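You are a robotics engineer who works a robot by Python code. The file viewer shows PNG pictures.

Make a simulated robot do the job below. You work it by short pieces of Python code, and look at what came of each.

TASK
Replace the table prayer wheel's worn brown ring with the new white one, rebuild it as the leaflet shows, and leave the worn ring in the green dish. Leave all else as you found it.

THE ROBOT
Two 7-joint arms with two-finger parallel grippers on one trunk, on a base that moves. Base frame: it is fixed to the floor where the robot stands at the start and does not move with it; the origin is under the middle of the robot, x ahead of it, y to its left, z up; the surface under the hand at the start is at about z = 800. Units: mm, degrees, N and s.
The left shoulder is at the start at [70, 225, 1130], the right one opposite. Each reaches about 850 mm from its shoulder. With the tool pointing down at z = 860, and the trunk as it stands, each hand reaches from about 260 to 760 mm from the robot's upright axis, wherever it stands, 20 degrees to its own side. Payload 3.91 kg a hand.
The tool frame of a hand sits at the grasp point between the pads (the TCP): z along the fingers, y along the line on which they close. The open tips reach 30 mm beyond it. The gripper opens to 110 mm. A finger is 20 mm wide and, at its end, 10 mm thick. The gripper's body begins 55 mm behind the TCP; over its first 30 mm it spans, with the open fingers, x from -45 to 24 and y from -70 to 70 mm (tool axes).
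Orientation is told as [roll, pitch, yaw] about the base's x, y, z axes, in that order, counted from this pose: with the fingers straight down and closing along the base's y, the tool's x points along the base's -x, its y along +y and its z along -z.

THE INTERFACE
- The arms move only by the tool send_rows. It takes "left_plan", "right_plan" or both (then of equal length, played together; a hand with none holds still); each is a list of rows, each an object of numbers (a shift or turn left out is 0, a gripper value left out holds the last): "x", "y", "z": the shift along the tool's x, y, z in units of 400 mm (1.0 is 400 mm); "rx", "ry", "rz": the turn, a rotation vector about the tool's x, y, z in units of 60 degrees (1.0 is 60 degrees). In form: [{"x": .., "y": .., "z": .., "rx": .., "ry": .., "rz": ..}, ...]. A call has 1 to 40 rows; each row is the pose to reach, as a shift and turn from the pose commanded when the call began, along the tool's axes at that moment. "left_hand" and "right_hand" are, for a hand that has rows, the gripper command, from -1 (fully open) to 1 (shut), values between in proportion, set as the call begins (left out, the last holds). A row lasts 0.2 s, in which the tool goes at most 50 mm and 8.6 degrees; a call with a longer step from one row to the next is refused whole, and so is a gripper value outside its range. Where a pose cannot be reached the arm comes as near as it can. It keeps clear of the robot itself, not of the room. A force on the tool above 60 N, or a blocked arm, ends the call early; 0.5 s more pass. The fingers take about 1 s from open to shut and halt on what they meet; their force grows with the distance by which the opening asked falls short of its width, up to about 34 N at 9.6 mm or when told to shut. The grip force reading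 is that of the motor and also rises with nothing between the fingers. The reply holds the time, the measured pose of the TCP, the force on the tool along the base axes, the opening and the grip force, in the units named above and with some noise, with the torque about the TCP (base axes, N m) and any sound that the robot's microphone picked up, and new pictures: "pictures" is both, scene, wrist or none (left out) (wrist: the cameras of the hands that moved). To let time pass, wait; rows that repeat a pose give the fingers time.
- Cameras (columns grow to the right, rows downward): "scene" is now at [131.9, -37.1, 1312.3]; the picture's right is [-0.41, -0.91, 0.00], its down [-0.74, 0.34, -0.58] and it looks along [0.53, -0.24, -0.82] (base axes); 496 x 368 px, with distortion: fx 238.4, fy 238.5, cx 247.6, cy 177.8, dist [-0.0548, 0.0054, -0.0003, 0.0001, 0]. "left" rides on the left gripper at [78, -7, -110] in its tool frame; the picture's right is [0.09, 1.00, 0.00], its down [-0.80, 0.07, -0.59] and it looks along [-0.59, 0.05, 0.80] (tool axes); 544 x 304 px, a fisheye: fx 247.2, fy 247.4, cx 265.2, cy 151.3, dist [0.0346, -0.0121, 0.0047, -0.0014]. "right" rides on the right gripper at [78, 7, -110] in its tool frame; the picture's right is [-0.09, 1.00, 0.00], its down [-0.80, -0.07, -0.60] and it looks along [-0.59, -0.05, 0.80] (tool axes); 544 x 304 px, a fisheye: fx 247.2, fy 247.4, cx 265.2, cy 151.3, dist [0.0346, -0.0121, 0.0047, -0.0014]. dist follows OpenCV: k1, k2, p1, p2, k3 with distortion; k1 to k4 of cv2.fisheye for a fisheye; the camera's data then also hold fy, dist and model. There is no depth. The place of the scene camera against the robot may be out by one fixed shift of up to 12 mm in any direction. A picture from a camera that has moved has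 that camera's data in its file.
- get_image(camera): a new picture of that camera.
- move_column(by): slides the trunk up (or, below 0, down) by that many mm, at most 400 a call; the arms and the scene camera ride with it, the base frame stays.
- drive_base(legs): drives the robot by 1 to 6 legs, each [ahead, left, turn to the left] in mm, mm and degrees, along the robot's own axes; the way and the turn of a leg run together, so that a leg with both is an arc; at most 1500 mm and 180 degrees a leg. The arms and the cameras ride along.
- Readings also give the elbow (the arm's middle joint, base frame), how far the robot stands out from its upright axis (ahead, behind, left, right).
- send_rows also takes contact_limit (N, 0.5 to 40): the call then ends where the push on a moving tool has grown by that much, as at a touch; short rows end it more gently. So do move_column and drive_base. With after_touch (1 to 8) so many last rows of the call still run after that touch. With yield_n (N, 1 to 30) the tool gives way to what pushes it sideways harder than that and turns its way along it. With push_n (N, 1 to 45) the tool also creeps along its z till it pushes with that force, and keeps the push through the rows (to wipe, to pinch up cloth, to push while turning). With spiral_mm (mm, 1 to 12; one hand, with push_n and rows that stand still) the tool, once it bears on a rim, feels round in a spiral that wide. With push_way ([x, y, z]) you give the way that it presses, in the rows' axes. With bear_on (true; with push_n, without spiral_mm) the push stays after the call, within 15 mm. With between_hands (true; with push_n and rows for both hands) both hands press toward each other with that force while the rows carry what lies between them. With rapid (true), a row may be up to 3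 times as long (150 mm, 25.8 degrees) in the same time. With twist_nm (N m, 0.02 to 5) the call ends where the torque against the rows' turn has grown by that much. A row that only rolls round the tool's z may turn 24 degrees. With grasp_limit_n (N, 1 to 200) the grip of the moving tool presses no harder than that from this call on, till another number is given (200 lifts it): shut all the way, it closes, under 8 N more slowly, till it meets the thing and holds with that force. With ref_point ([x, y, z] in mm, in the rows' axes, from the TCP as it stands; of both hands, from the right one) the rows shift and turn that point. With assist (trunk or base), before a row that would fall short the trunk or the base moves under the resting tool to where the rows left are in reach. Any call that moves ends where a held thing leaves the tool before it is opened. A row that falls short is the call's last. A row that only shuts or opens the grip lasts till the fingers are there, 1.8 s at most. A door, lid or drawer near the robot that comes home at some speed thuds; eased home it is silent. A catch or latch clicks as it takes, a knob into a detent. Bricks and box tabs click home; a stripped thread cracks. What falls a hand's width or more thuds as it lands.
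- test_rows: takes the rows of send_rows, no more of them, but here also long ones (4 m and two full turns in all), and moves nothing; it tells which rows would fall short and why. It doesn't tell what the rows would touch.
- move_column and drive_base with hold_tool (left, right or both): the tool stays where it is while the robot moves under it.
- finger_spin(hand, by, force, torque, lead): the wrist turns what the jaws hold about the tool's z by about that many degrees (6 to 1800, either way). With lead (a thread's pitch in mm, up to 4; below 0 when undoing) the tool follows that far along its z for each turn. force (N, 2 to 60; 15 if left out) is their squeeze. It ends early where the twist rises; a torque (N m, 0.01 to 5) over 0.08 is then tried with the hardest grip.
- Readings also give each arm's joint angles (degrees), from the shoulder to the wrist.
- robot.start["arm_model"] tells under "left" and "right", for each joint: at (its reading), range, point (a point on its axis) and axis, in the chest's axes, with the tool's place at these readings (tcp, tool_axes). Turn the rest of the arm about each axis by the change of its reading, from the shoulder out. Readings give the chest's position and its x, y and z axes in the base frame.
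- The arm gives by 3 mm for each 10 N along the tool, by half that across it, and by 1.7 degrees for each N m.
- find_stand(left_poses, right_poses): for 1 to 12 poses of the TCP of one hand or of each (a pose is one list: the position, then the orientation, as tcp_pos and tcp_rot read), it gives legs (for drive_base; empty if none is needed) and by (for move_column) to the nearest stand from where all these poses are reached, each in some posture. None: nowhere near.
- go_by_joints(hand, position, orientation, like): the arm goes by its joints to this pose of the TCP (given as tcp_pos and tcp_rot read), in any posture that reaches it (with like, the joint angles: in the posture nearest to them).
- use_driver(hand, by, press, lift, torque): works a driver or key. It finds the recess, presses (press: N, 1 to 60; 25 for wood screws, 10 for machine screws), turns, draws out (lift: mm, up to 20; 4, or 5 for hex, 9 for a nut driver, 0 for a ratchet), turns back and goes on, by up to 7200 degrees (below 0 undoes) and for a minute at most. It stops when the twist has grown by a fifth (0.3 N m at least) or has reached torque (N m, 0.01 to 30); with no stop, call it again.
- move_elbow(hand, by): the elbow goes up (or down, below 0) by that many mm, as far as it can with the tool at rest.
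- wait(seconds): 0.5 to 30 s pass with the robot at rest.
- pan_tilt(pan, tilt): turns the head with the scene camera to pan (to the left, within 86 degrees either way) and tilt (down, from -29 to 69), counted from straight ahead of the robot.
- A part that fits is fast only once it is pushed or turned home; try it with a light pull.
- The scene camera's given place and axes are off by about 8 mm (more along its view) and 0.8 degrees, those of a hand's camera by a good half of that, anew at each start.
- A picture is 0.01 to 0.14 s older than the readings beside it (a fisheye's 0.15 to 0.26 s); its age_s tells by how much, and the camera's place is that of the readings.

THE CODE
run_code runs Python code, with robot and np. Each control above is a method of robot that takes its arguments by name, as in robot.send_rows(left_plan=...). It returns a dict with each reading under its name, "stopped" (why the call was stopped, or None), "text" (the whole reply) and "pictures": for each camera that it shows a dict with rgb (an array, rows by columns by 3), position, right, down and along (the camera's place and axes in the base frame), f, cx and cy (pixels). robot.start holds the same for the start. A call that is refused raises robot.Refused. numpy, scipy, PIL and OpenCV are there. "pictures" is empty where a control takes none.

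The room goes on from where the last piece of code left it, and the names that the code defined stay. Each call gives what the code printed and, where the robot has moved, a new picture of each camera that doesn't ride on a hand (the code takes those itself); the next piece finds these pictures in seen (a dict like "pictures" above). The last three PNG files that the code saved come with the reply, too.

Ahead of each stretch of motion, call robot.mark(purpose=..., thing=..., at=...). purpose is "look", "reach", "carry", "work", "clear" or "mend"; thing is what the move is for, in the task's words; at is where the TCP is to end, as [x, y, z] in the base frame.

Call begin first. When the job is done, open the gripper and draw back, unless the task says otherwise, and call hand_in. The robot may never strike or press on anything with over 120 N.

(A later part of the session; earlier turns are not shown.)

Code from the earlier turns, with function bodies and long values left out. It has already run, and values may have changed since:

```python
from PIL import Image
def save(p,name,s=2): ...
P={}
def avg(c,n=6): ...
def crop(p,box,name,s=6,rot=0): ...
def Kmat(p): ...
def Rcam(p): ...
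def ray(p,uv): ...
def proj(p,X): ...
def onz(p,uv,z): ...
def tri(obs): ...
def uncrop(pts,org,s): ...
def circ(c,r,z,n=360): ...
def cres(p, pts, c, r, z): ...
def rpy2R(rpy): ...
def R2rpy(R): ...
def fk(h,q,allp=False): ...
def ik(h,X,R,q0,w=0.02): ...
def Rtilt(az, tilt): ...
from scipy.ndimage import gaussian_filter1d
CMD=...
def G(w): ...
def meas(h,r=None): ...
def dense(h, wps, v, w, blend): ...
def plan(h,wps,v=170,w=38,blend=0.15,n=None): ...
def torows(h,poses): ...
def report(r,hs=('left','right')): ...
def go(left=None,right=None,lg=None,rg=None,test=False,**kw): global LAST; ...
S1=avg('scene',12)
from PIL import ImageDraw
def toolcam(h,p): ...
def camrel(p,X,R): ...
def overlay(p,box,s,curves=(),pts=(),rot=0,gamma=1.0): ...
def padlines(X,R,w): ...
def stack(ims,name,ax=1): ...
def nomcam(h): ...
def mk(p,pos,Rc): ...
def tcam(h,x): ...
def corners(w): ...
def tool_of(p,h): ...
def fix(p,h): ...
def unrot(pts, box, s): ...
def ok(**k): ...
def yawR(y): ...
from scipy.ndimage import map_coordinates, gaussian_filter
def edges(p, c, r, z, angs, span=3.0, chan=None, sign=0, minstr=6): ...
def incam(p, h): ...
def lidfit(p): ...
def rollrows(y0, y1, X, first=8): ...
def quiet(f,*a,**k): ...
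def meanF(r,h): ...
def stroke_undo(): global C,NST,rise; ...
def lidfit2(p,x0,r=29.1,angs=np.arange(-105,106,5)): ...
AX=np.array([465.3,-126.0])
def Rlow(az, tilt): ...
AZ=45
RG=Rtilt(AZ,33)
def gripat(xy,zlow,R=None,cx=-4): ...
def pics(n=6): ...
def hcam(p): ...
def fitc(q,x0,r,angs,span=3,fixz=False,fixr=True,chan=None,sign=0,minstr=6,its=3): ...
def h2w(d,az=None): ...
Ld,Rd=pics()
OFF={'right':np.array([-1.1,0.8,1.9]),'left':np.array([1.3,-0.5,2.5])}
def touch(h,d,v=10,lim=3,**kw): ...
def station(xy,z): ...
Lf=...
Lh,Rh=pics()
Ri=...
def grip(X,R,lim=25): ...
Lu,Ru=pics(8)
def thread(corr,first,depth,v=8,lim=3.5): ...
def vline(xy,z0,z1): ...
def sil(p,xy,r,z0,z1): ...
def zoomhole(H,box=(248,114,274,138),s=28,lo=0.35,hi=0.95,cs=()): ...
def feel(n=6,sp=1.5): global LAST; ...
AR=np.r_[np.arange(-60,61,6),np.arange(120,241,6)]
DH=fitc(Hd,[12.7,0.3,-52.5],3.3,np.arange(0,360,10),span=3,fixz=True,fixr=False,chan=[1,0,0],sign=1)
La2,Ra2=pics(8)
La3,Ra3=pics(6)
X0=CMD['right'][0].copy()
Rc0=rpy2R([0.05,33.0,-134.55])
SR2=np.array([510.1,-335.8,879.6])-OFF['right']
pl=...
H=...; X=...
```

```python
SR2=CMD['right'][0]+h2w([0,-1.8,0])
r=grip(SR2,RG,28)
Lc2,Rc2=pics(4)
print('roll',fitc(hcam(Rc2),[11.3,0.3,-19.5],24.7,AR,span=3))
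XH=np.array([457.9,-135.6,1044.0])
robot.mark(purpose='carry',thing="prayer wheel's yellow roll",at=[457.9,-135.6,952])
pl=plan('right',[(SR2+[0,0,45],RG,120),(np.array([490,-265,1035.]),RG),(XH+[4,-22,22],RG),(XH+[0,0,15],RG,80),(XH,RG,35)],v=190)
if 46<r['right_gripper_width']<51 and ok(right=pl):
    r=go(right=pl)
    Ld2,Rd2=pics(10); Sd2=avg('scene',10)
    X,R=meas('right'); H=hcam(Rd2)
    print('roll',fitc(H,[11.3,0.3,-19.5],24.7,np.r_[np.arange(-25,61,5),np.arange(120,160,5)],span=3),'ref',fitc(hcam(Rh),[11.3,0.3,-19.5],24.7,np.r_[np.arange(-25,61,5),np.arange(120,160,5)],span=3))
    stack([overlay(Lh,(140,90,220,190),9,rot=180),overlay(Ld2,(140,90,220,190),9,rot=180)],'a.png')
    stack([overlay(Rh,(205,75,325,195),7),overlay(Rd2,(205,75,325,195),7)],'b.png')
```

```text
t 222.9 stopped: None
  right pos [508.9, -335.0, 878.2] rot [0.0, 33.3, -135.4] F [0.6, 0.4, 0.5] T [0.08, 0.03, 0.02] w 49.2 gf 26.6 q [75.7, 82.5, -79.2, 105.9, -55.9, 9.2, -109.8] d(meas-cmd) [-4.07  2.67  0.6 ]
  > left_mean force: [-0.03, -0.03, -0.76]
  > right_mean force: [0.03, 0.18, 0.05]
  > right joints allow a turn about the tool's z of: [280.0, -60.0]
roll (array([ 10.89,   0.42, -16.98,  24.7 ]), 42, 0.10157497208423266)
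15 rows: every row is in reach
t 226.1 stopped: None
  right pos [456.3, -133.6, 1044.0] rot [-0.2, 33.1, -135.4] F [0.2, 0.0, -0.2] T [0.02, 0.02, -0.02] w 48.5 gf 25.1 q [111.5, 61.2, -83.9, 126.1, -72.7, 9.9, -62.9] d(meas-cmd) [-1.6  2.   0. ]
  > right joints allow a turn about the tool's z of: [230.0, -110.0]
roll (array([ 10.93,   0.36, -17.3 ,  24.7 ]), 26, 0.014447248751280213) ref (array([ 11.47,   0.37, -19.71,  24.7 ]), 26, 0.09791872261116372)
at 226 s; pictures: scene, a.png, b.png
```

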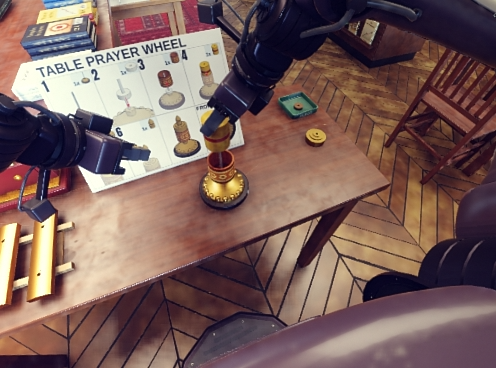

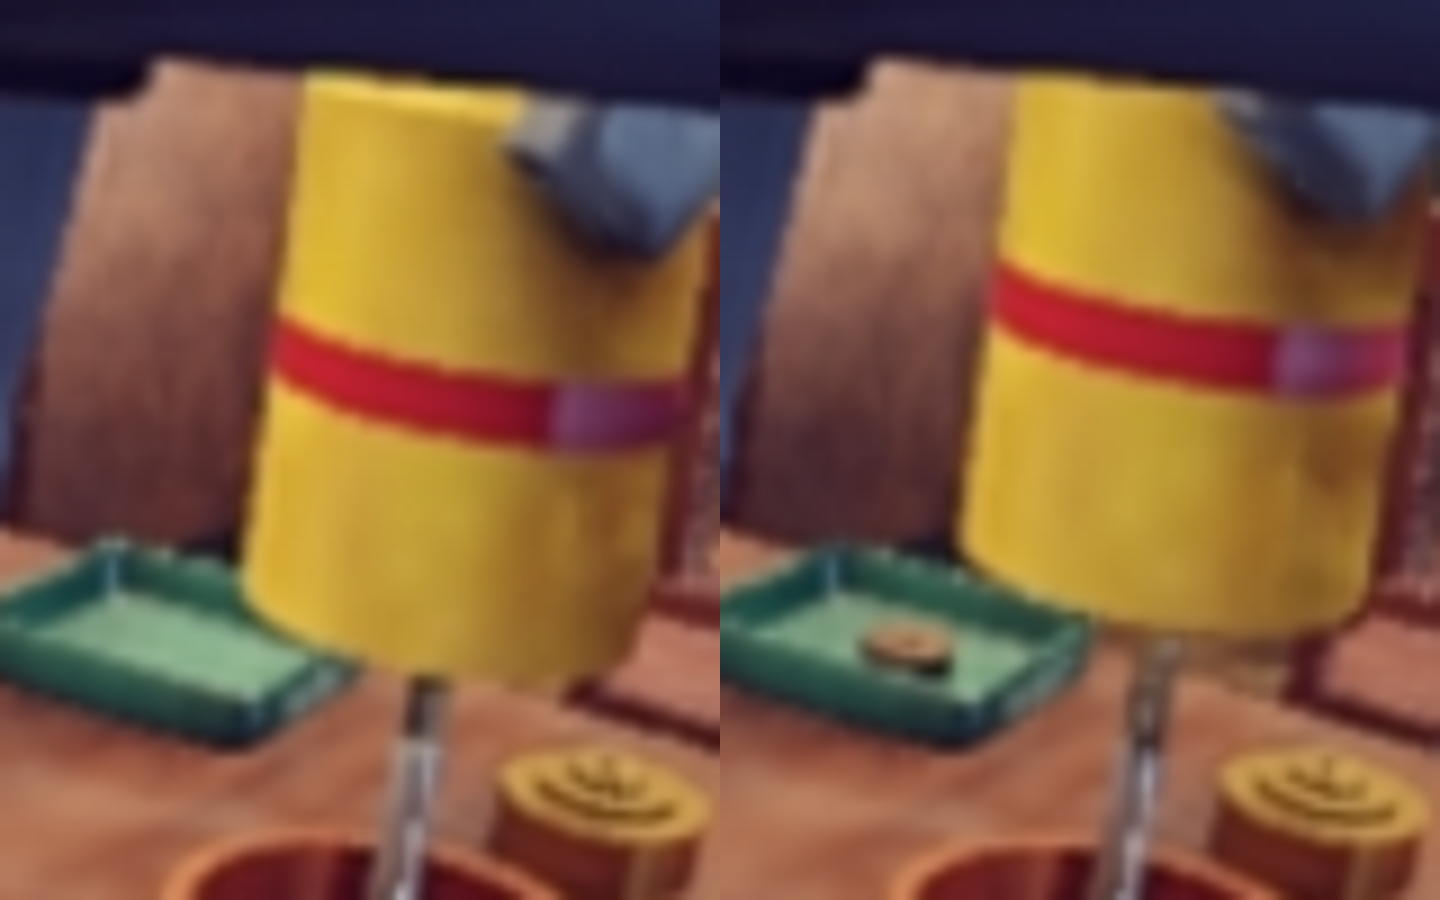

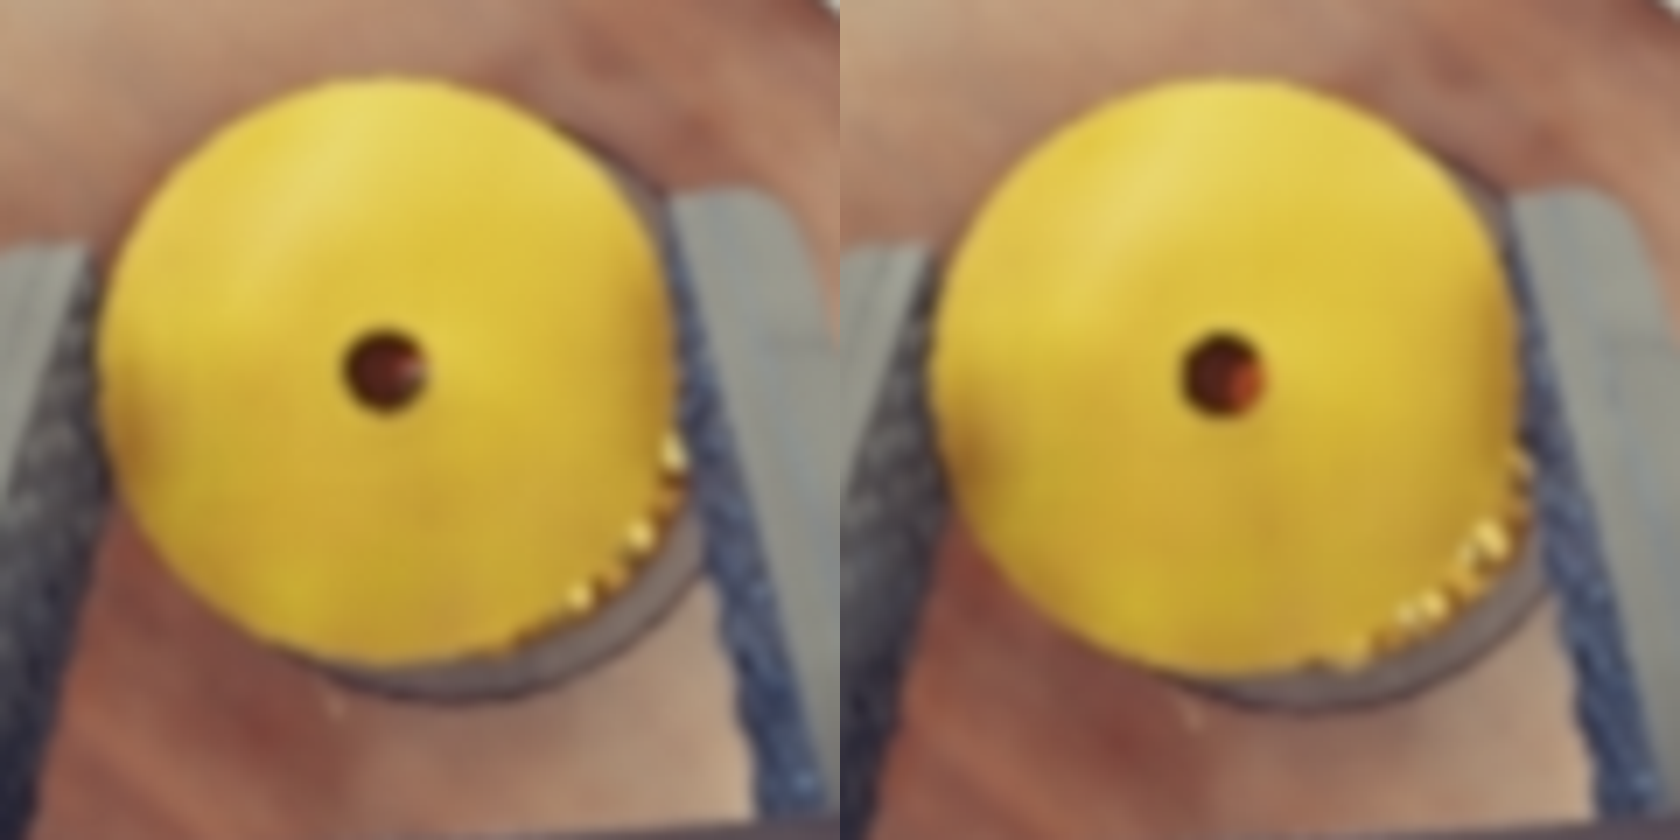

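```python
def basearc(p,z,angs=np.r_[np.arange(-66,-34,2),np.arange(178,236,2)]):
    return fitc(hcam(p),[10.5,0,812.5-z],62.4,angs,span=3,fixz=True,chan=[.6,.4,0],sign=1,minstr=3)
def arcs(p,z):
    H=hcam(p); return basearc(p,z)
for nm,p,z in (('ref out',Rh,1043.0),('now',Rd2,1044.7),('ring hover',Ru,994.2),('lid out',Rd,994.4)): print(nm,basearc(p,z))
def sidecentre(p,r,z0,z1,xy0=AX,chan=None,span=5):
    # lateral offset (mm, along the picture's horizontal at the axis) of a vertical cylinder's outline
    d=np.array(xy0)-p['position'][:2]; d/=np.linalg.norm(d); n=np.array([-d[1],d[0]])
    img=p['rgb'].astype(float); out=[]
    for sg in (1,-1):
        ts=np.arange(-span,span+.01,0.1); prof=0
        for z in np.linspace(z0,z1,12):
            uv=proj(p,np.c_[xy0+np.outer(sg*r+ts,n),np.full(len(ts),z)])
            prof=prof+np.stack([map_coordinates(img[...,k],[uv[:,1],uv[:,0]],order=3) for k in range(3)],1)
        g=gaussian_filter1d(prof,4,axis=0,order=1,mode='nearest'); s=np.linalg.norm(g,axis=1) if chan is None else np.abs(g@np.array(chan))
        out.append(sg*r+ts[np.argmax(s)])
    return round((out[0]+out[1])/2,2),round((out[0]-out[1])/2,2),n
for nm,p in (('ref',Lh),('now',Ld2)):
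    print(nm,'roll low',sidecentre(p,24.6,972,984,chan=[.3,.6,-.3]),'roll high',sidecentre(p,24.6,1003,1011,chan=[.3,.6,-.3])[:2],'drum',sidecentre(p,28.6,905,915)[:2],'spindle',sidecentre(p,3,930,942,span=2.5,chan=[1,0,-1])[:2])
print('roll in drum',sidecentre(Lf,24.6,925,931,chan=[.3,.6,-.3])[:2],sidecentre(Ld,24.6,925,931,chan=[.3,.6,-.3])[:2],sidecentre(Ld,28.6,905,915)[:2],sidecentre(Ld,3,938,944,span=2.5,chan=[1,0,-1])[:2])
```

```text
ref out (array([  10.35,    0.73, -230.5 ,   62.4 ]), 41, 0.10278156750500299)
now (array([   7.58,   -1.53, -232.2 ,   62.4 ]), 38, 0.09721735429973619)
ring hover (array([  10.77,    0.12, -181.7 ,   62.4 ]), 26, 0.0825529899560978)
lid out (array([  13.2 ,   -1.49, -181.9 ,   62.4 ]), 41, 0.19961623477022045)
ref roll low (np.float64(0.7), np.float64(24.5), array([0.94, 0.33])) roll high (np.float64(0.55), np.float64(24.55)) drum (np.float64(-0.4), np.float64(27.7)) spindle (np.float64(-0.15), np.float64(3.15))
now roll low (np.float64(1.7), np.float64(24.9), array([0.94, 0.33])) roll high (np.float64(1.6), np.float64(24.6)) drum (np.float64(-0.8), np.float64(28.2)) spindle (np.float64(-0.2), np.float64(3.1))
roll in drum (np.float64(0.55), np.float64(24.15)) (np.float64(2.3), np.float64(22.7)) (np.float64(-0.45), np.float64(27.65)) (np.float64(0.05), np.float64(2.95))
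at 226 s; pictures: none, as the robot has not moved
```

```python
X=CMD['right'][0]
r=go(right=plan('right',[(X+h2w([-2.0,-1.7,-5]),RG)],v=12))
def rollcheck():
    global Ld2,Rd2
    Ld2,Rd2=pics(10); X,R=meas('right')
    b=basearc(Rd2,X[2]); ro=fitc(hcam(Rd2),[11,0.3,-17.3],24.7,np.r_[np.arange(-25,61,5),np.arange(120,160,5)],span=3)
    zb=X[2]-79
    a=sidecentre(Ld2,24.6,zb+8,zb+20,chan=[.3,.6,-.3])[0]; s=sidecentre(Ld2,3,928,min(942,zb-8),span=2.5,chan=[1,0,-1])[0]
    off=b[0][:2]+[0.9,-0.1]-ro[0][:2]
    print('base',b,'roll',ro[0],'offset',off,'lateral by top',h2w([*off,0])[:2]@[0.94,0.33],'by side',s-a+0.55)
    stack([overlay(Ld2,(140,80,220,180),7,rot=180),zoomhole(hcam(Rd2),(246,114,276,142),24,0.0,0.8)],'a.png')
    return off
off=rollcheck()
```

```text
t 227.1 stopped: None
  right pos [456.0, -135.8, 1038.7] rot [-0.1, 33.1, -135.4] F [-0.4, -1.1, -1.1] T [-0.01, 0.02, 0.0] w 48.5 gf 25.4 q [110.9, 62.1, -84.1, 126.7, -72.3, 9.3, -63.4] d(meas-cmd) [-1.69  2.42 -0.3 ]
  > right joints allow a turn about the tool's z of: [230.0, -110.0]
base (array([  10.42,   -0.82, -226.2 ,   62.4 ]), 37, 0.18238863898493188) roll [ 10.93   0.35 -17.24  24.7 ] offset [ 0.4  -1.27] lateral by top 0.9054736202131883 by side 0.55
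at 227 s; pictures: scene, a.png
```

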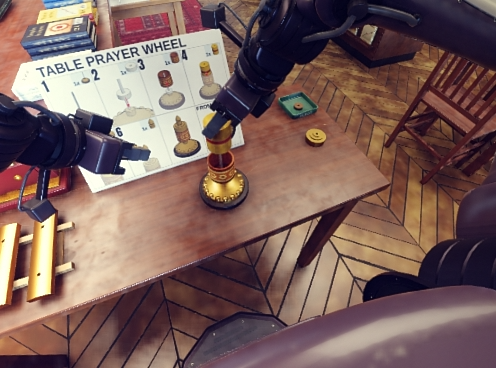

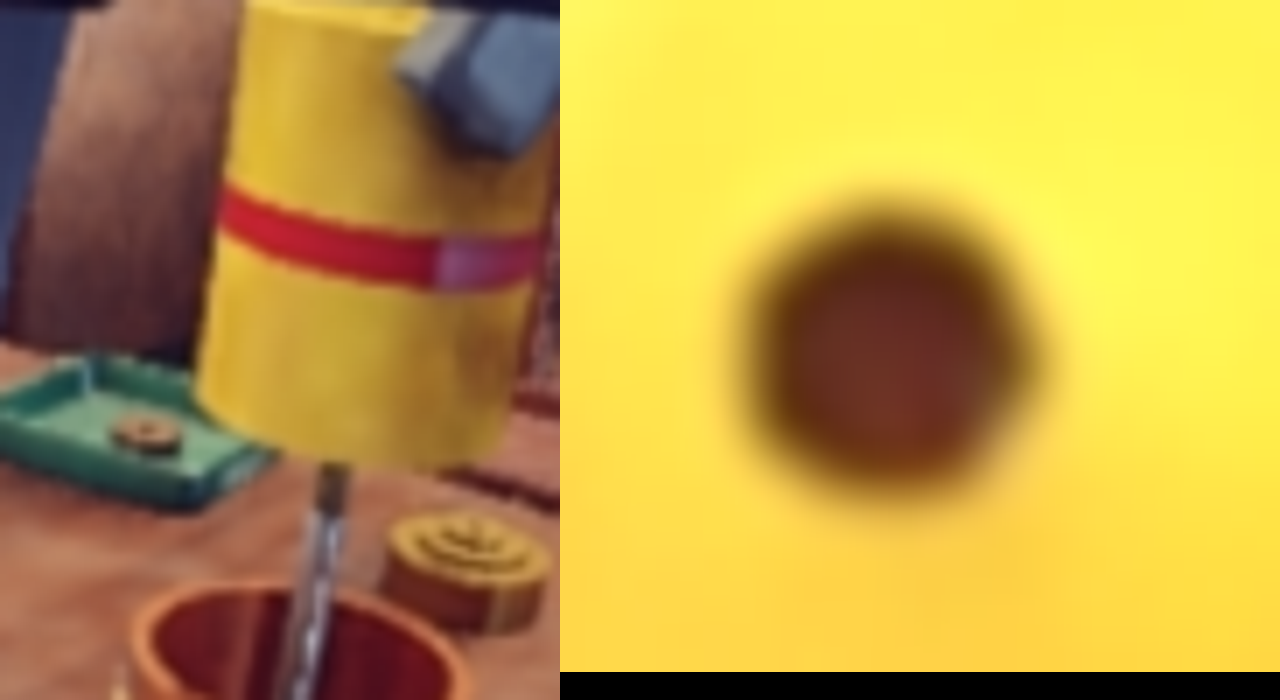

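```python
OFFZ=0.0
r=thread((0.3,-0.95),2.0,11,v=6,lim=3.5)
off=rollcheck()
```

```text
t 228.8 stopped: stopped in row 6 (right hand): the force on the tool changed by as much as was asked; the commanded pose now lies on the row's line, as far along as the tool got
  right pos [457.4, -134.3, 1035.6] rot [-0.2, 33.1, -135.5] F [-0.5, 1.1, -0.7] T [0.03, 0.04, 0.01] w 48.5 gf 25.6 q [110.4, 62.0, -84.2, 126.5, -72.0, 8.9, -63.7] d(meas-cmd) [0. 0. 0.]
  > right joints allow a turn about the tool's z of: [230.0, -110.0]
  > stopped in row 6 (right hand): the force on the tool changed by as much as was asked; the commanded pose now lies on the row's line, as far along as the tool got
base (array([   9.7 ,   -0.51, -223.1 ,   62.4 ]), 37, 0.009544252245516445) roll [ 10.93   0.37 -17.23  24.7 ] offset [-0.33 -0.98] lateral by top 0.12905865726627236 by side 1.4
at 229 s; pictures: scene, a.png
```

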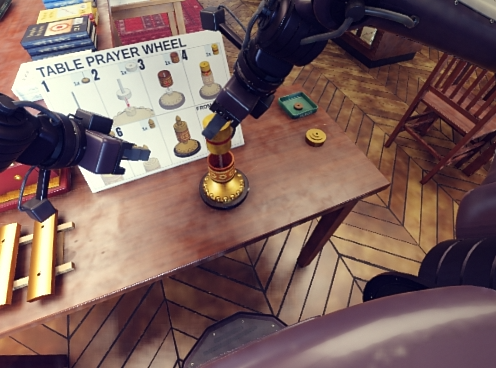

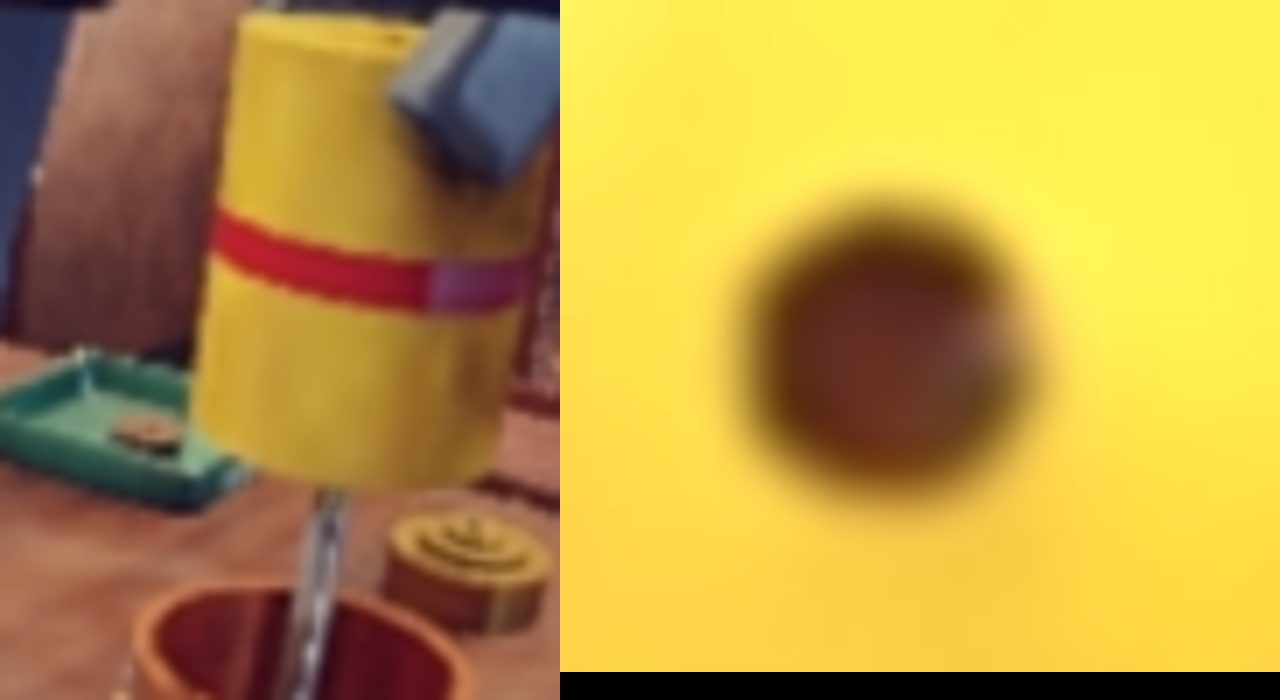

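```python
for nm,p,zb in (('ref',Lh,963),('now',Ld2,959)):
    print(nm,'roll',[sidecentre(p,24.6,zb+a,zb+a+8,chan=[.3,.6,-.3])[:2] for a in (6,14,38)],'drum band',sidecentre(p,28.6,885,905)[:2],'spindle',[sidecentre(p,3,a,a+8,span=2.5,chan=[1,0,-1])[:2] for a in (926,930,934)])
Se2=avg('scene',16)
overlay(Se2,(195,105,250,185),12,[circ(AX,24.6,957),circ(AX,28.6,919)]).save('a.png')
print(Se2['position'])
overlay(Ld2,(150,70,215,140),14,sil(Ld2,AX,24.6,959,1000)+sil(Ld2,AX,3,920,959)+[circ(AX,24.6,959),circ(AX,28.6,920)],rot=180).save('b.png')
```

```text
ref roll [(np.float64(0.65), np.float64(24.65)), (np.float64(0.9), np.float64(24.3)), (np.float64(0.55), np.float64(24.55))] drum band (np.float64(0.1), np.float64(29.2)) spindle [(np.float64(0.05), np.float64(3.65)), (np.float64(-0.1), np.float64(3.2)), (np.float64(-0.15), np.float64(3.05))]
now roll [(np.float64(0.9), np.float64(25.0)), (np.float64(1.35), np.float64(24.35)), (np.float64(-0.95), np.float64(26.65))] drum band (np.float64(0.75), np.float64(29.15)) spindle [(np.float64(0.9), np.float64(3.5)), (np.float64(0.85), np.float64(3.15)), (np.float64(0.85), np.float64(3.05))]
[ 132.6  -35.9 1310. ]
at 229 s; pictures: a.png, b.png
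```

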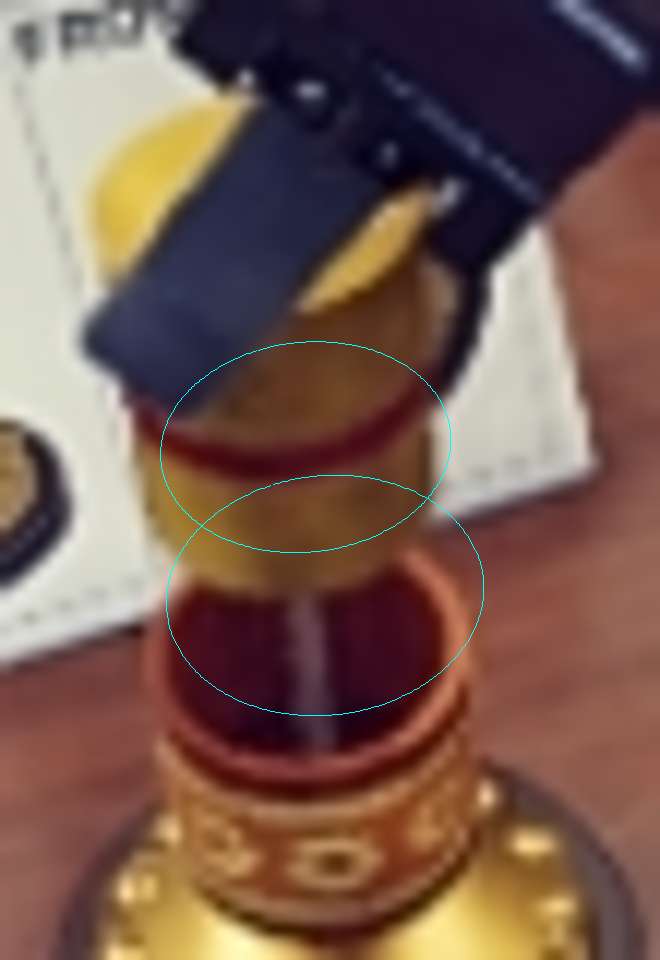

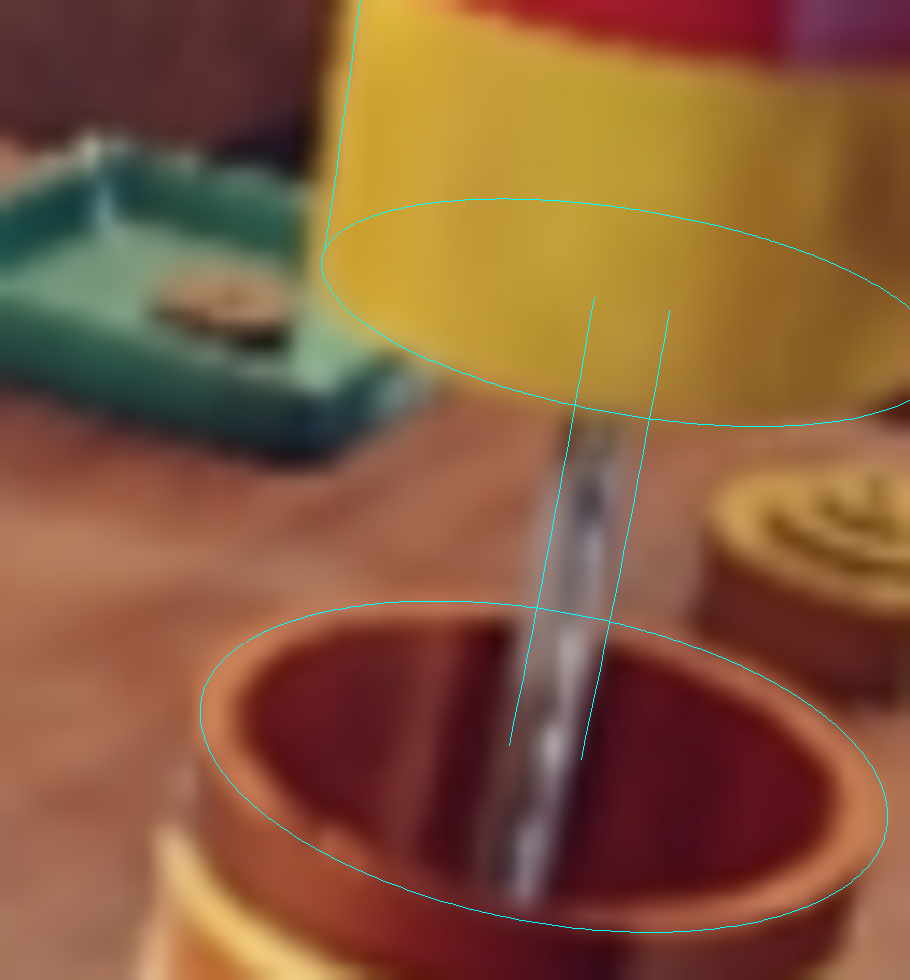

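```python
def rollcheck():
    global Ld2,Rd2
    Ld2,Rd2=pics(8); X,R=meas('right')
    b=basearc(Rd2,X[2]); ro=fitc(hcam(Rd2),[11,0.3,-17.3],24.7,np.r_[np.arange(-25,61,5),np.arange(120,160,5)],span=3)
    off=b[0][:2]+[0.9,-0.1]-ro[0][:2]
    print('base',b,'roll',ro[0],'offset',off)
    stack([overlay(Ld2,(140,60,220,170),7,rot=180),zoomhole(hcam(Rd2),(246,114,276,142),24,0.0,0.8)],'a.png')
    return off
X0=CMD['right'][0].copy()
r=go(right=[(X0+h2w([-0.2,-0.85,0.0]),RG)])
off=rollcheck()
if np.linalg.norm(off)<0.7:
    r=thread(off*0.7,2.0,10,v=6,lim=3.5)
    off=rollcheck()
```

```text
t 229.3 stopped: None
  right pos [457.5, -136.0, 1037.1] rot [-0.3, 33.4, -135.6] F [-0.5, 0.9, -0.4] T [0.14, -0.01, 0.02] w 48.5 gf 25.9 q [110.3, 62.6, -84.1, 126.8, -71.8, 9.0, -63.8] d(meas-cmd) [-1.53  3.42  1.33]
  > right joints allow a turn about the tool's z of: [230.0, -110.0]
base (array([   8.83,   -0.28, -224.6 ,   62.4 ]), 38, 0.09528158678145836) roll [ 10.96   0.38 -17.4   24.7 ] offset [-1.23 -0.76]
at 229 s; pictures: scene, a.png
```

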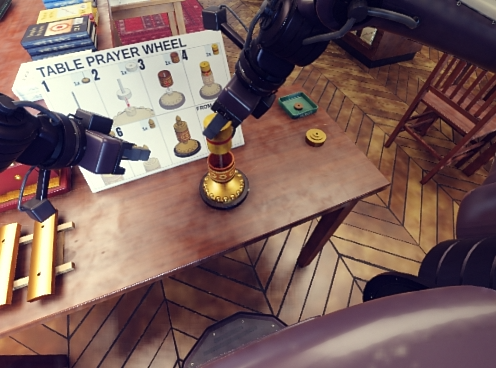

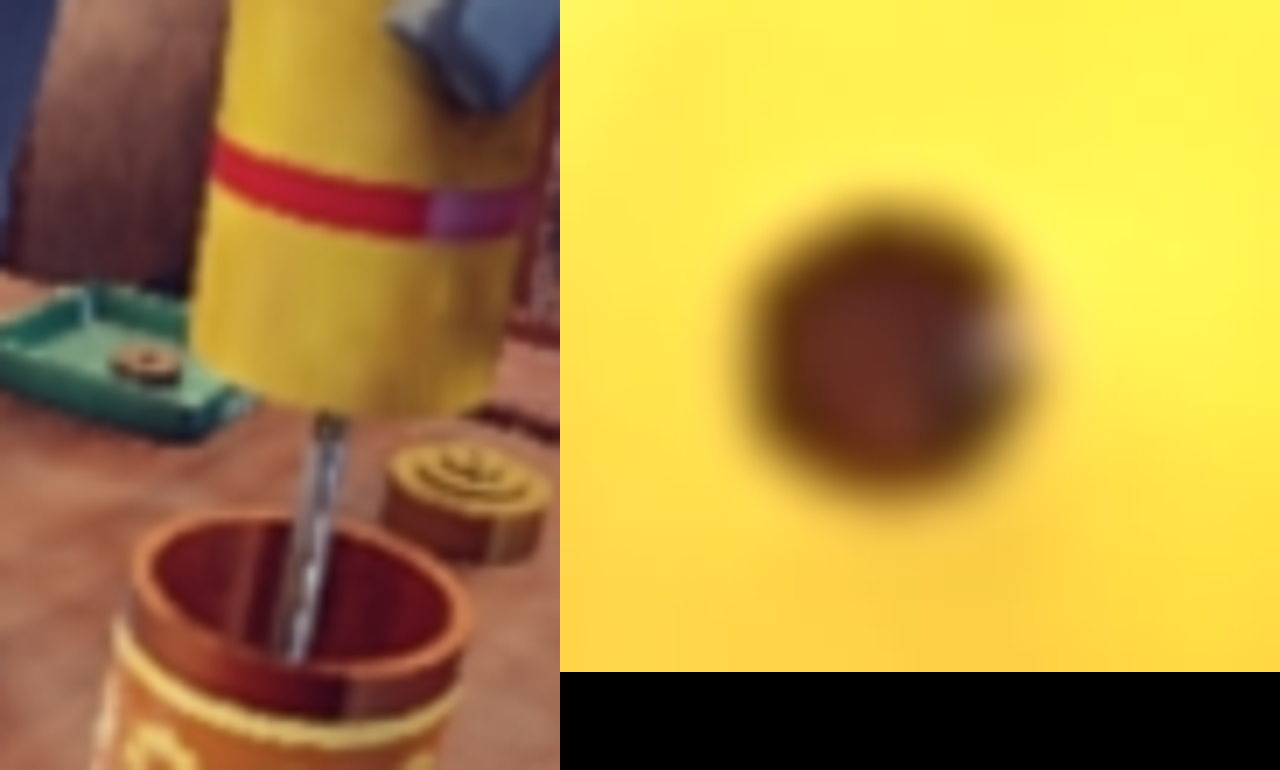

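```python
r=robot.wait(seconds=0.6); LAST=r; report(r,('right',))
```

```text
t 229.9 stopped: None
  right pos [457.4, -136.0, 1037.2] rot [-0.3, 33.4, -135.6] F [0.9, 2.7, 1.1] T [0.14, -0.01, 0.02] w 48.5 gf 26.1 q [110.3, 62.6, -84.1, 126.7, -71.8, 9.0, -63.9] d(meas-cmd) [-1.63  3.42  1.43]
  > left_mean force: [0.32, -0.04, -0.68]
  > right_mean force: [0.18, 1.68, 0.55]
at 230 s; pictures: scene
```

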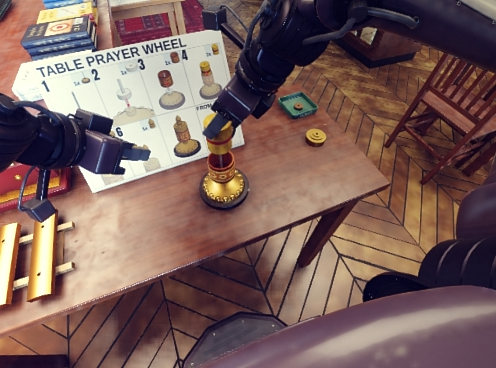

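```python
X0=CMD['right'][0].copy()
r=go(right=[(X0+[0,0,1.0],RG)]*3)
off=rollcheck()
Sf2=avg('scene',16)
def scenecheck(S,zb):
    q=dict(S); q['position']=S['position']+np.array([0,0,0.])
    # align on the drum's rim first
    x=fitc(q,[AX[0]-6,AX[1]+5,919],28.4,np.r_[np.arange(60,290,6)],span=3,fixz=True)
    c=x[0][:2]
    print('rim',x,'roll',[sidecentre(q,24.6,zb+a,zb+a+8,xy0=c,span=4)[:2] for a in (2,10)],'drum',sidecentre(q,28.6,880,910,xy0=c,span=4))
    return c
scenecheck(Se2,957); scenecheck(Sf2,958); scenecheck(Sd2,965)
```

```text
t 230.8 stopped: None
  right pos [457.8, -136.5, 1037.6] rot [0.0, 33.3, -135.3] F [0.2, 0.6, -1.3] T [-0.01, 0.04, -0.03] w 48.5 gf 25.8 q [110.5, 62.2, -84.1, 126.6, -72.2, 9.0, -63.8] d(meas-cmd) [-1.23  2.92  0.83]
  > left_mean force: [0.01, -0.3, -0.86]
  > right_mean force: [-0.24, 0.27, -0.76]
  > right joints allow a turn about the tool's z of: [230.0, -110.0]
base (array([  11.51,    0.83, -225.1 ,   62.4 ]), 40, 0.10635713923973894) roll [ 10.93   0.35 -17.23  24.7 ] offset [1.48 0.38]
rim (array([ 456.43, -115.28,  919.  ,   28.4 ]), 38, 0.5008654287638739) roll [(np.float64(-3.5), np.float64(24.6)), (np.float64(-3.55), np.float64(24.55))] drum (np.float64(-0.1), np.float64(26.7), array([0.24, 0.97]))
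rim (array([ 457.31, -115.96,  919.  ,   28.4 ]), 38, 0.6163559868464323) roll [(np.float64(-0.1), np.float64(23.3)), (np.float64(-3.25), np.float64(24.35))] drum (np.float64(0.25), np.float64(27.15), array([0.24, 0.97]))
rim (array([ 456.48, -115.32,  919.  ,   28.4 ]), 38, 0.5750320126181134) roll [(np.float64(-2.85), np.float64(24.95)), (np.float64(-2.75), np.float64(25.05))] drum (np.float64(-0.05), np.float64(26.85), array([0.24, 0.97]))
at 231 s; pictures: scene, a.png
```

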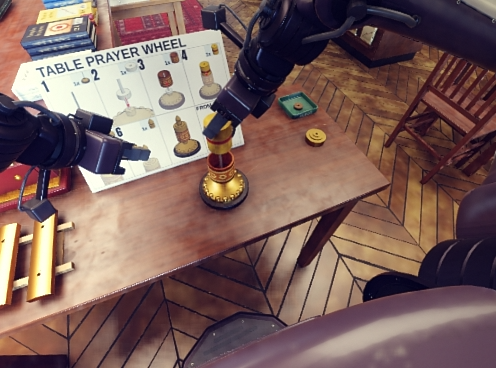

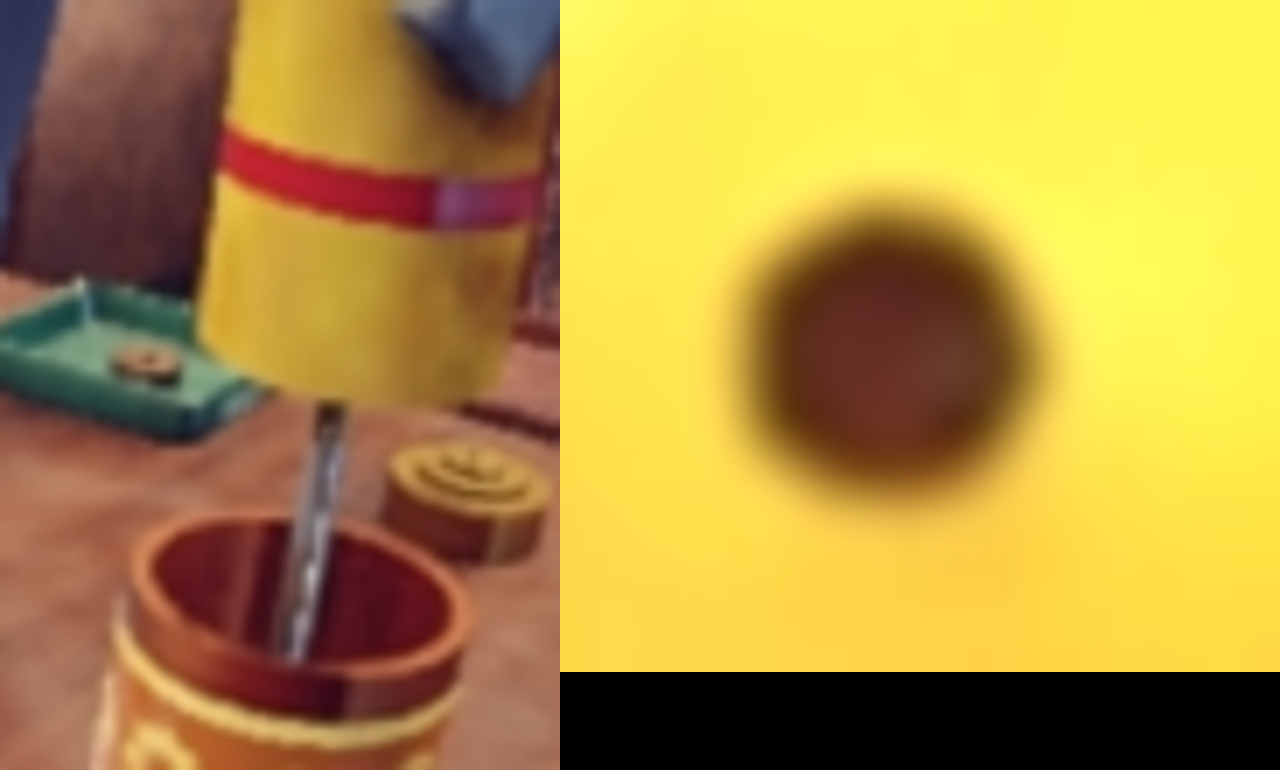

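```python
def strip(p,xy0,z0,z1,half=36,step=0.1):
    d=np.array(xy0)-p['position'][:2]; d/=np.linalg.norm(d); n=np.array([-d[1],d[0]])
    ts=np.arange(-half,half+.01,step); zs=np.arange(z1,z0,-0.25)
    Pn=np.concatenate([np.c_[xy0+np.outer(ts,n),np.full(len(ts),z)] for z in zs]); uv=proj(p,Pn)
    img=(p['rgb']/255.)
    out=np.stack([map_coordinates(img[...,k],[uv[:,1],uv[:,0]],order=3) for k in range(3)],1).reshape(len(zs),len(ts),3)
    return ts,zs,np.clip(out,0,1),n
ims=[]
for S in (Sd2,Se2,Sf2):
    ts,zs,o,n=strip(S,AX,840,1010)
    ims.append(Image.fromarray((o*255).astype(np.uint8)).resize((500,1000)))
    lin=o**2.2
    def edge(z0,z1,t0,t1,ch):
        pr=lin[(zs>z0)&(zs<z1)].mean(0)@np.array(ch); g=np.abs(gaussian_filter1d(pr,6,order=1)); m=(ts>t0)&(ts<t1); return ts[m][np.argmax(g[m])]
    def ridge(z0,z1):
        pr=o[(zs>z0)&(zs<z1)].mean(0)[:,2]; m=(ts>-6)&(ts<11); w=pr[m]-np.percentile(pr[m],15); w=np.clip(w,0,None)**2; return (w@ts[m])/w.sum()
    e=[edge(955,975,-28,-15,[0,0,1]),edge(955,975,20,34,[0,0,1])]
    print('roll',np.round(e,2),'mid',round(np.mean(e),2),'spindle',[round(ridge(a,a+12),2) for a in (868,880,892)],n)
stack(ims,'a.png')
```

```text
roll [-28.   31.6] mid 1.8 spindle [np.float64(3.38), np.float64(5.39), np.float64(4.45)] [0.26 0.97]
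roll [-22.8  29. ] mid 3.1 spindle [np.float64(4.45), np.float64(5.22), np.float64(4.44)] [0.26 0.97]
roll [-24.5  27.1] mid 1.3 spindle [np.float64(4.67), np.float64(4.96), np.float64(4.31)] [0.26 0.97]
at 231 s; pictures: a.png
```

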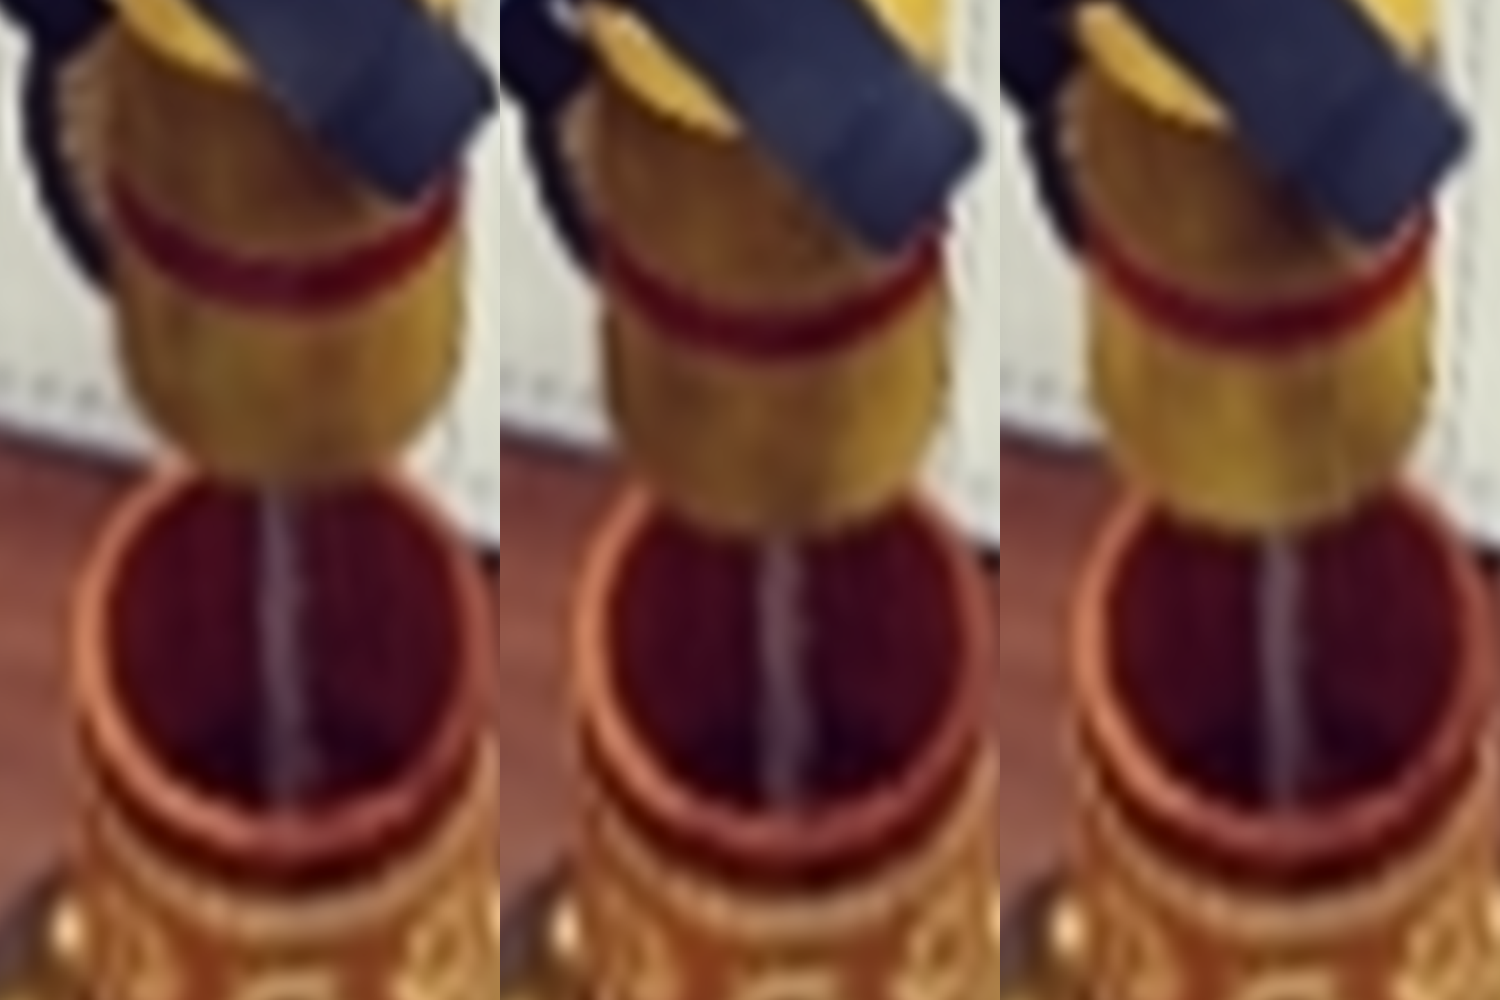

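```python
ims=[]
for S in (P['scene'],S1,Se2):
    ts,zs,o,n=strip(S,AX,800,1010,half=70)
    im=Image.fromarray((o*255).astype(np.uint8)).resize((700,1050)); d=ImageDraw.Draw(im)
    for t in (4.6,): d.line([(350+t*5,0),(350+t*5,1050)],fill=(0,255,255))
    ims.append(im)
stack([ims[0],ims[2]],'a.png')
ts,zs,o,n=strip(P['scene'],AX,800,1010,half=70)
def mid(o,z0,z1,r,c=4.5,ch=None,w=4):
    pr=o[(zs>z0)&(zs<z1)].mean(0); g=gaussian_filter1d(pr,6,order=1,axis=0); g=np.linalg.norm(g,axis=1) if ch is None else np.abs(g@np.array(ch)); e=[]
    for s in (-1,1):
        m=np.abs(ts-c-s*r)<w; e.append(ts[m][np.argmax(g[m])])
    return round(np.mean(e),2),round((e[1]-e[0])/2,2)
for z0,z1,r_ in ((950,958,11),(940,946,11),(918,926,28.5),(905,915,28.5),(802,806,62)): print(z0,mid(o,z0,z1,r_))
for S in (Sd2,Se2,Sf2):
    ts,zs,o,n=strip(S,AX,800,1010,half=70); zb={id(Sd2):956,id(Se2):948,id(Sf2):949}[id(S)]
    print('roll',mid(o,zb,zb+8,24.6,ch=[0,0,1],c=3.5),'rim inner',mid(o,899,907,25.5,ch=[1,1,0],w=2.5),'base',mid(o,802,806,62))
```

```text
950 (np.float64(4.8), np.float64(10.4))
940 (np.float64(4.85), np.float64(11.25))
918 (np.float64(4.3), np.float64(29.5))
905 (np.float64(6.65), np.float64(28.85))
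802 (np.float64(5.5), np.float64(63.2))
roll (np.float64(4.7), np.float64(26.4)) rim inner (np.float64(4.9), np.float64(26.0)) base (np.float64(5.7), np.float64(63.2))
roll (np.float64(3.65), np.float64(25.15)) rim inner (np.float64(4.95), np.float64(25.95)) base (np.float64(5.7), np.float64(63.2))
roll (np.float64(1.4), np.float64(25.0)) rim inner (np.float64(4.9), np.float64(25.9)) base (np.float64(5.7), np.float64(63.1))
at 231 s; pictures: a.png
```

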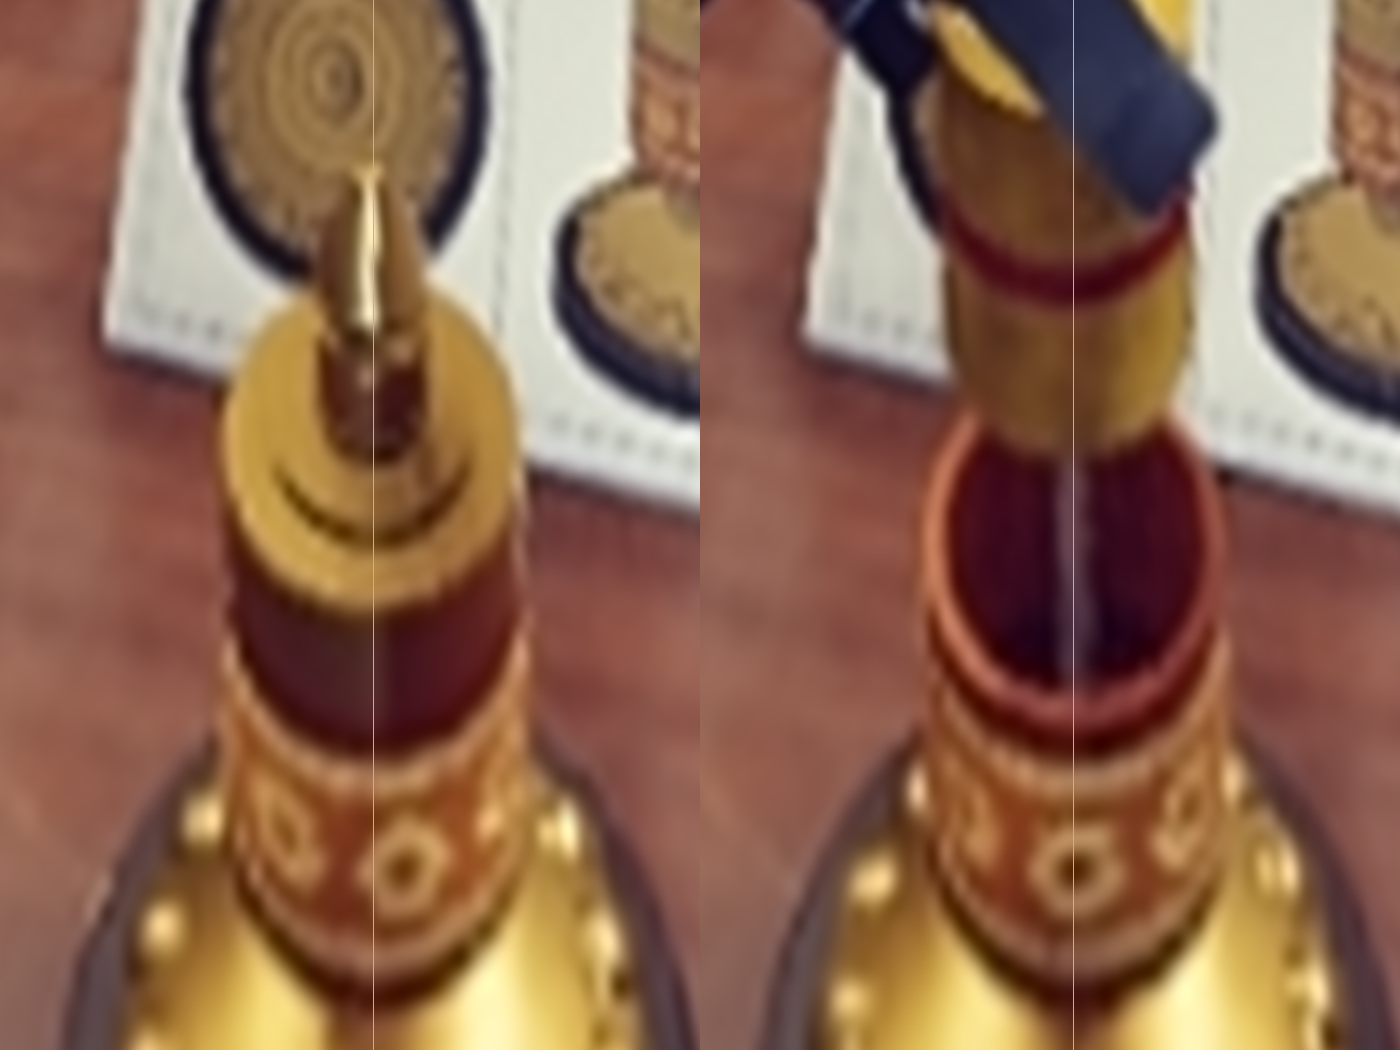

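```python
HIST=[]
def footoff(zfoot):
    # zfoot: height of the roll's foot in reading coordinates
    global ts,zs
    L=fix(avg('left',10),'left'); S=avg('scene',16); Rr_=fix(avg('right',6),'right'); HIST.append((L,S,Rr_))
    ts,zs,o,n=strip(S,AX,800,1010,half=70)
    ro=mid(o,zfoot-8,zfoot+2,24.6,ch=[0,0,1],c=3.0,w=5); rim=mid(o,899,907,25.5,ch=[1,1,0],w=2.5)
    dn=rim[0]-0.35-ro[0]
    a=[sidecentre(L,24.6,zfoot+k,zfoot+k+8,chan=[.3,.6,-.3]) for k in (5,11,17)]; m=a[0][2]
    sp=np.mean([sidecentre(L,3,k,k+8,span=2.5,chan=[1,0,-1])[0] for k in (926,930,934)])
    dm=sp-np.mean([x[0] for x in a])
    w=np.linalg.solve(np.array([n,m]),[dn,dm]); off=h2w([*w,0],-AZ)[:2]
    b=basearc(Rr_,meas('right')[0][2])[0][:2]
    print('scene',ro,rim,'dn',round(dn,2),'side',[x[0] for x in a],round(sp,2),'dm',round(dm,2),'offset(u,v)',off,'base-based',b+[1.0,0.35]-[10.93,0.35])
    stack([overlay(L,(140,60,220,170),7,rot=180),zoomhole(hcam(Rr_),(246,114,276,142),24,0.0,0.8)],'a.png')
    return off
off=footoff(959)
X0=CMD['right'][0].copy()
r=go(right=[(X0+h2w([off[0]*0.4,off[1]*0.5,1.5]),RG),(X0+h2w([off[0]*0.7,off[1]*0.8,2.5]),RG),(X0+h2w([off[0]*0.7,off[1]*0.8,1.5]),RG),(X0+h2w([off[0]*0.7,off[1]*0.8,0.3]),RG)])
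off=footoff(959)
```

```text
scene (np.float64(1.5), np.float64(25.2)) (np.float64(4.9), np.float64(25.9)) dn 3.05 side [np.float64(0.75), np.float64(0.75), np.float64(0.65)] 1.05 dm 0.33 offset(u,v) [1.82 2.96] base-based [1.56 0.88]
t 232.1 stopped: None
  right pos [457.8, -134.3, 1036.4] rot [0.0, 33.3, -135.3] F [0.9, -0.2, -0.9] T [0.02, 0.02, 0.02] w 48.5 gf 26.1 q [110.4, 61.8, -84.0, 126.6, -72.2, 8.8, -63.4] d(meas-cmd) [-0.45  2.54 -0.67]
  > right joints allow a turn about the tool's z of: [230.0, -110.0]
scene (np.float64(4.55), np.float64(25.45)) (np.float64(5.15), np.float64(26.15)) dn 0.25 side [np.float64(2.7), np.float64(2.3), np.float64(0.75)] 1.23 dm -0.68 offset(u,v) [-0.28  0.99] base-based [-1.26 -0.07]
at 232 s; pictures: scene, a.png
```

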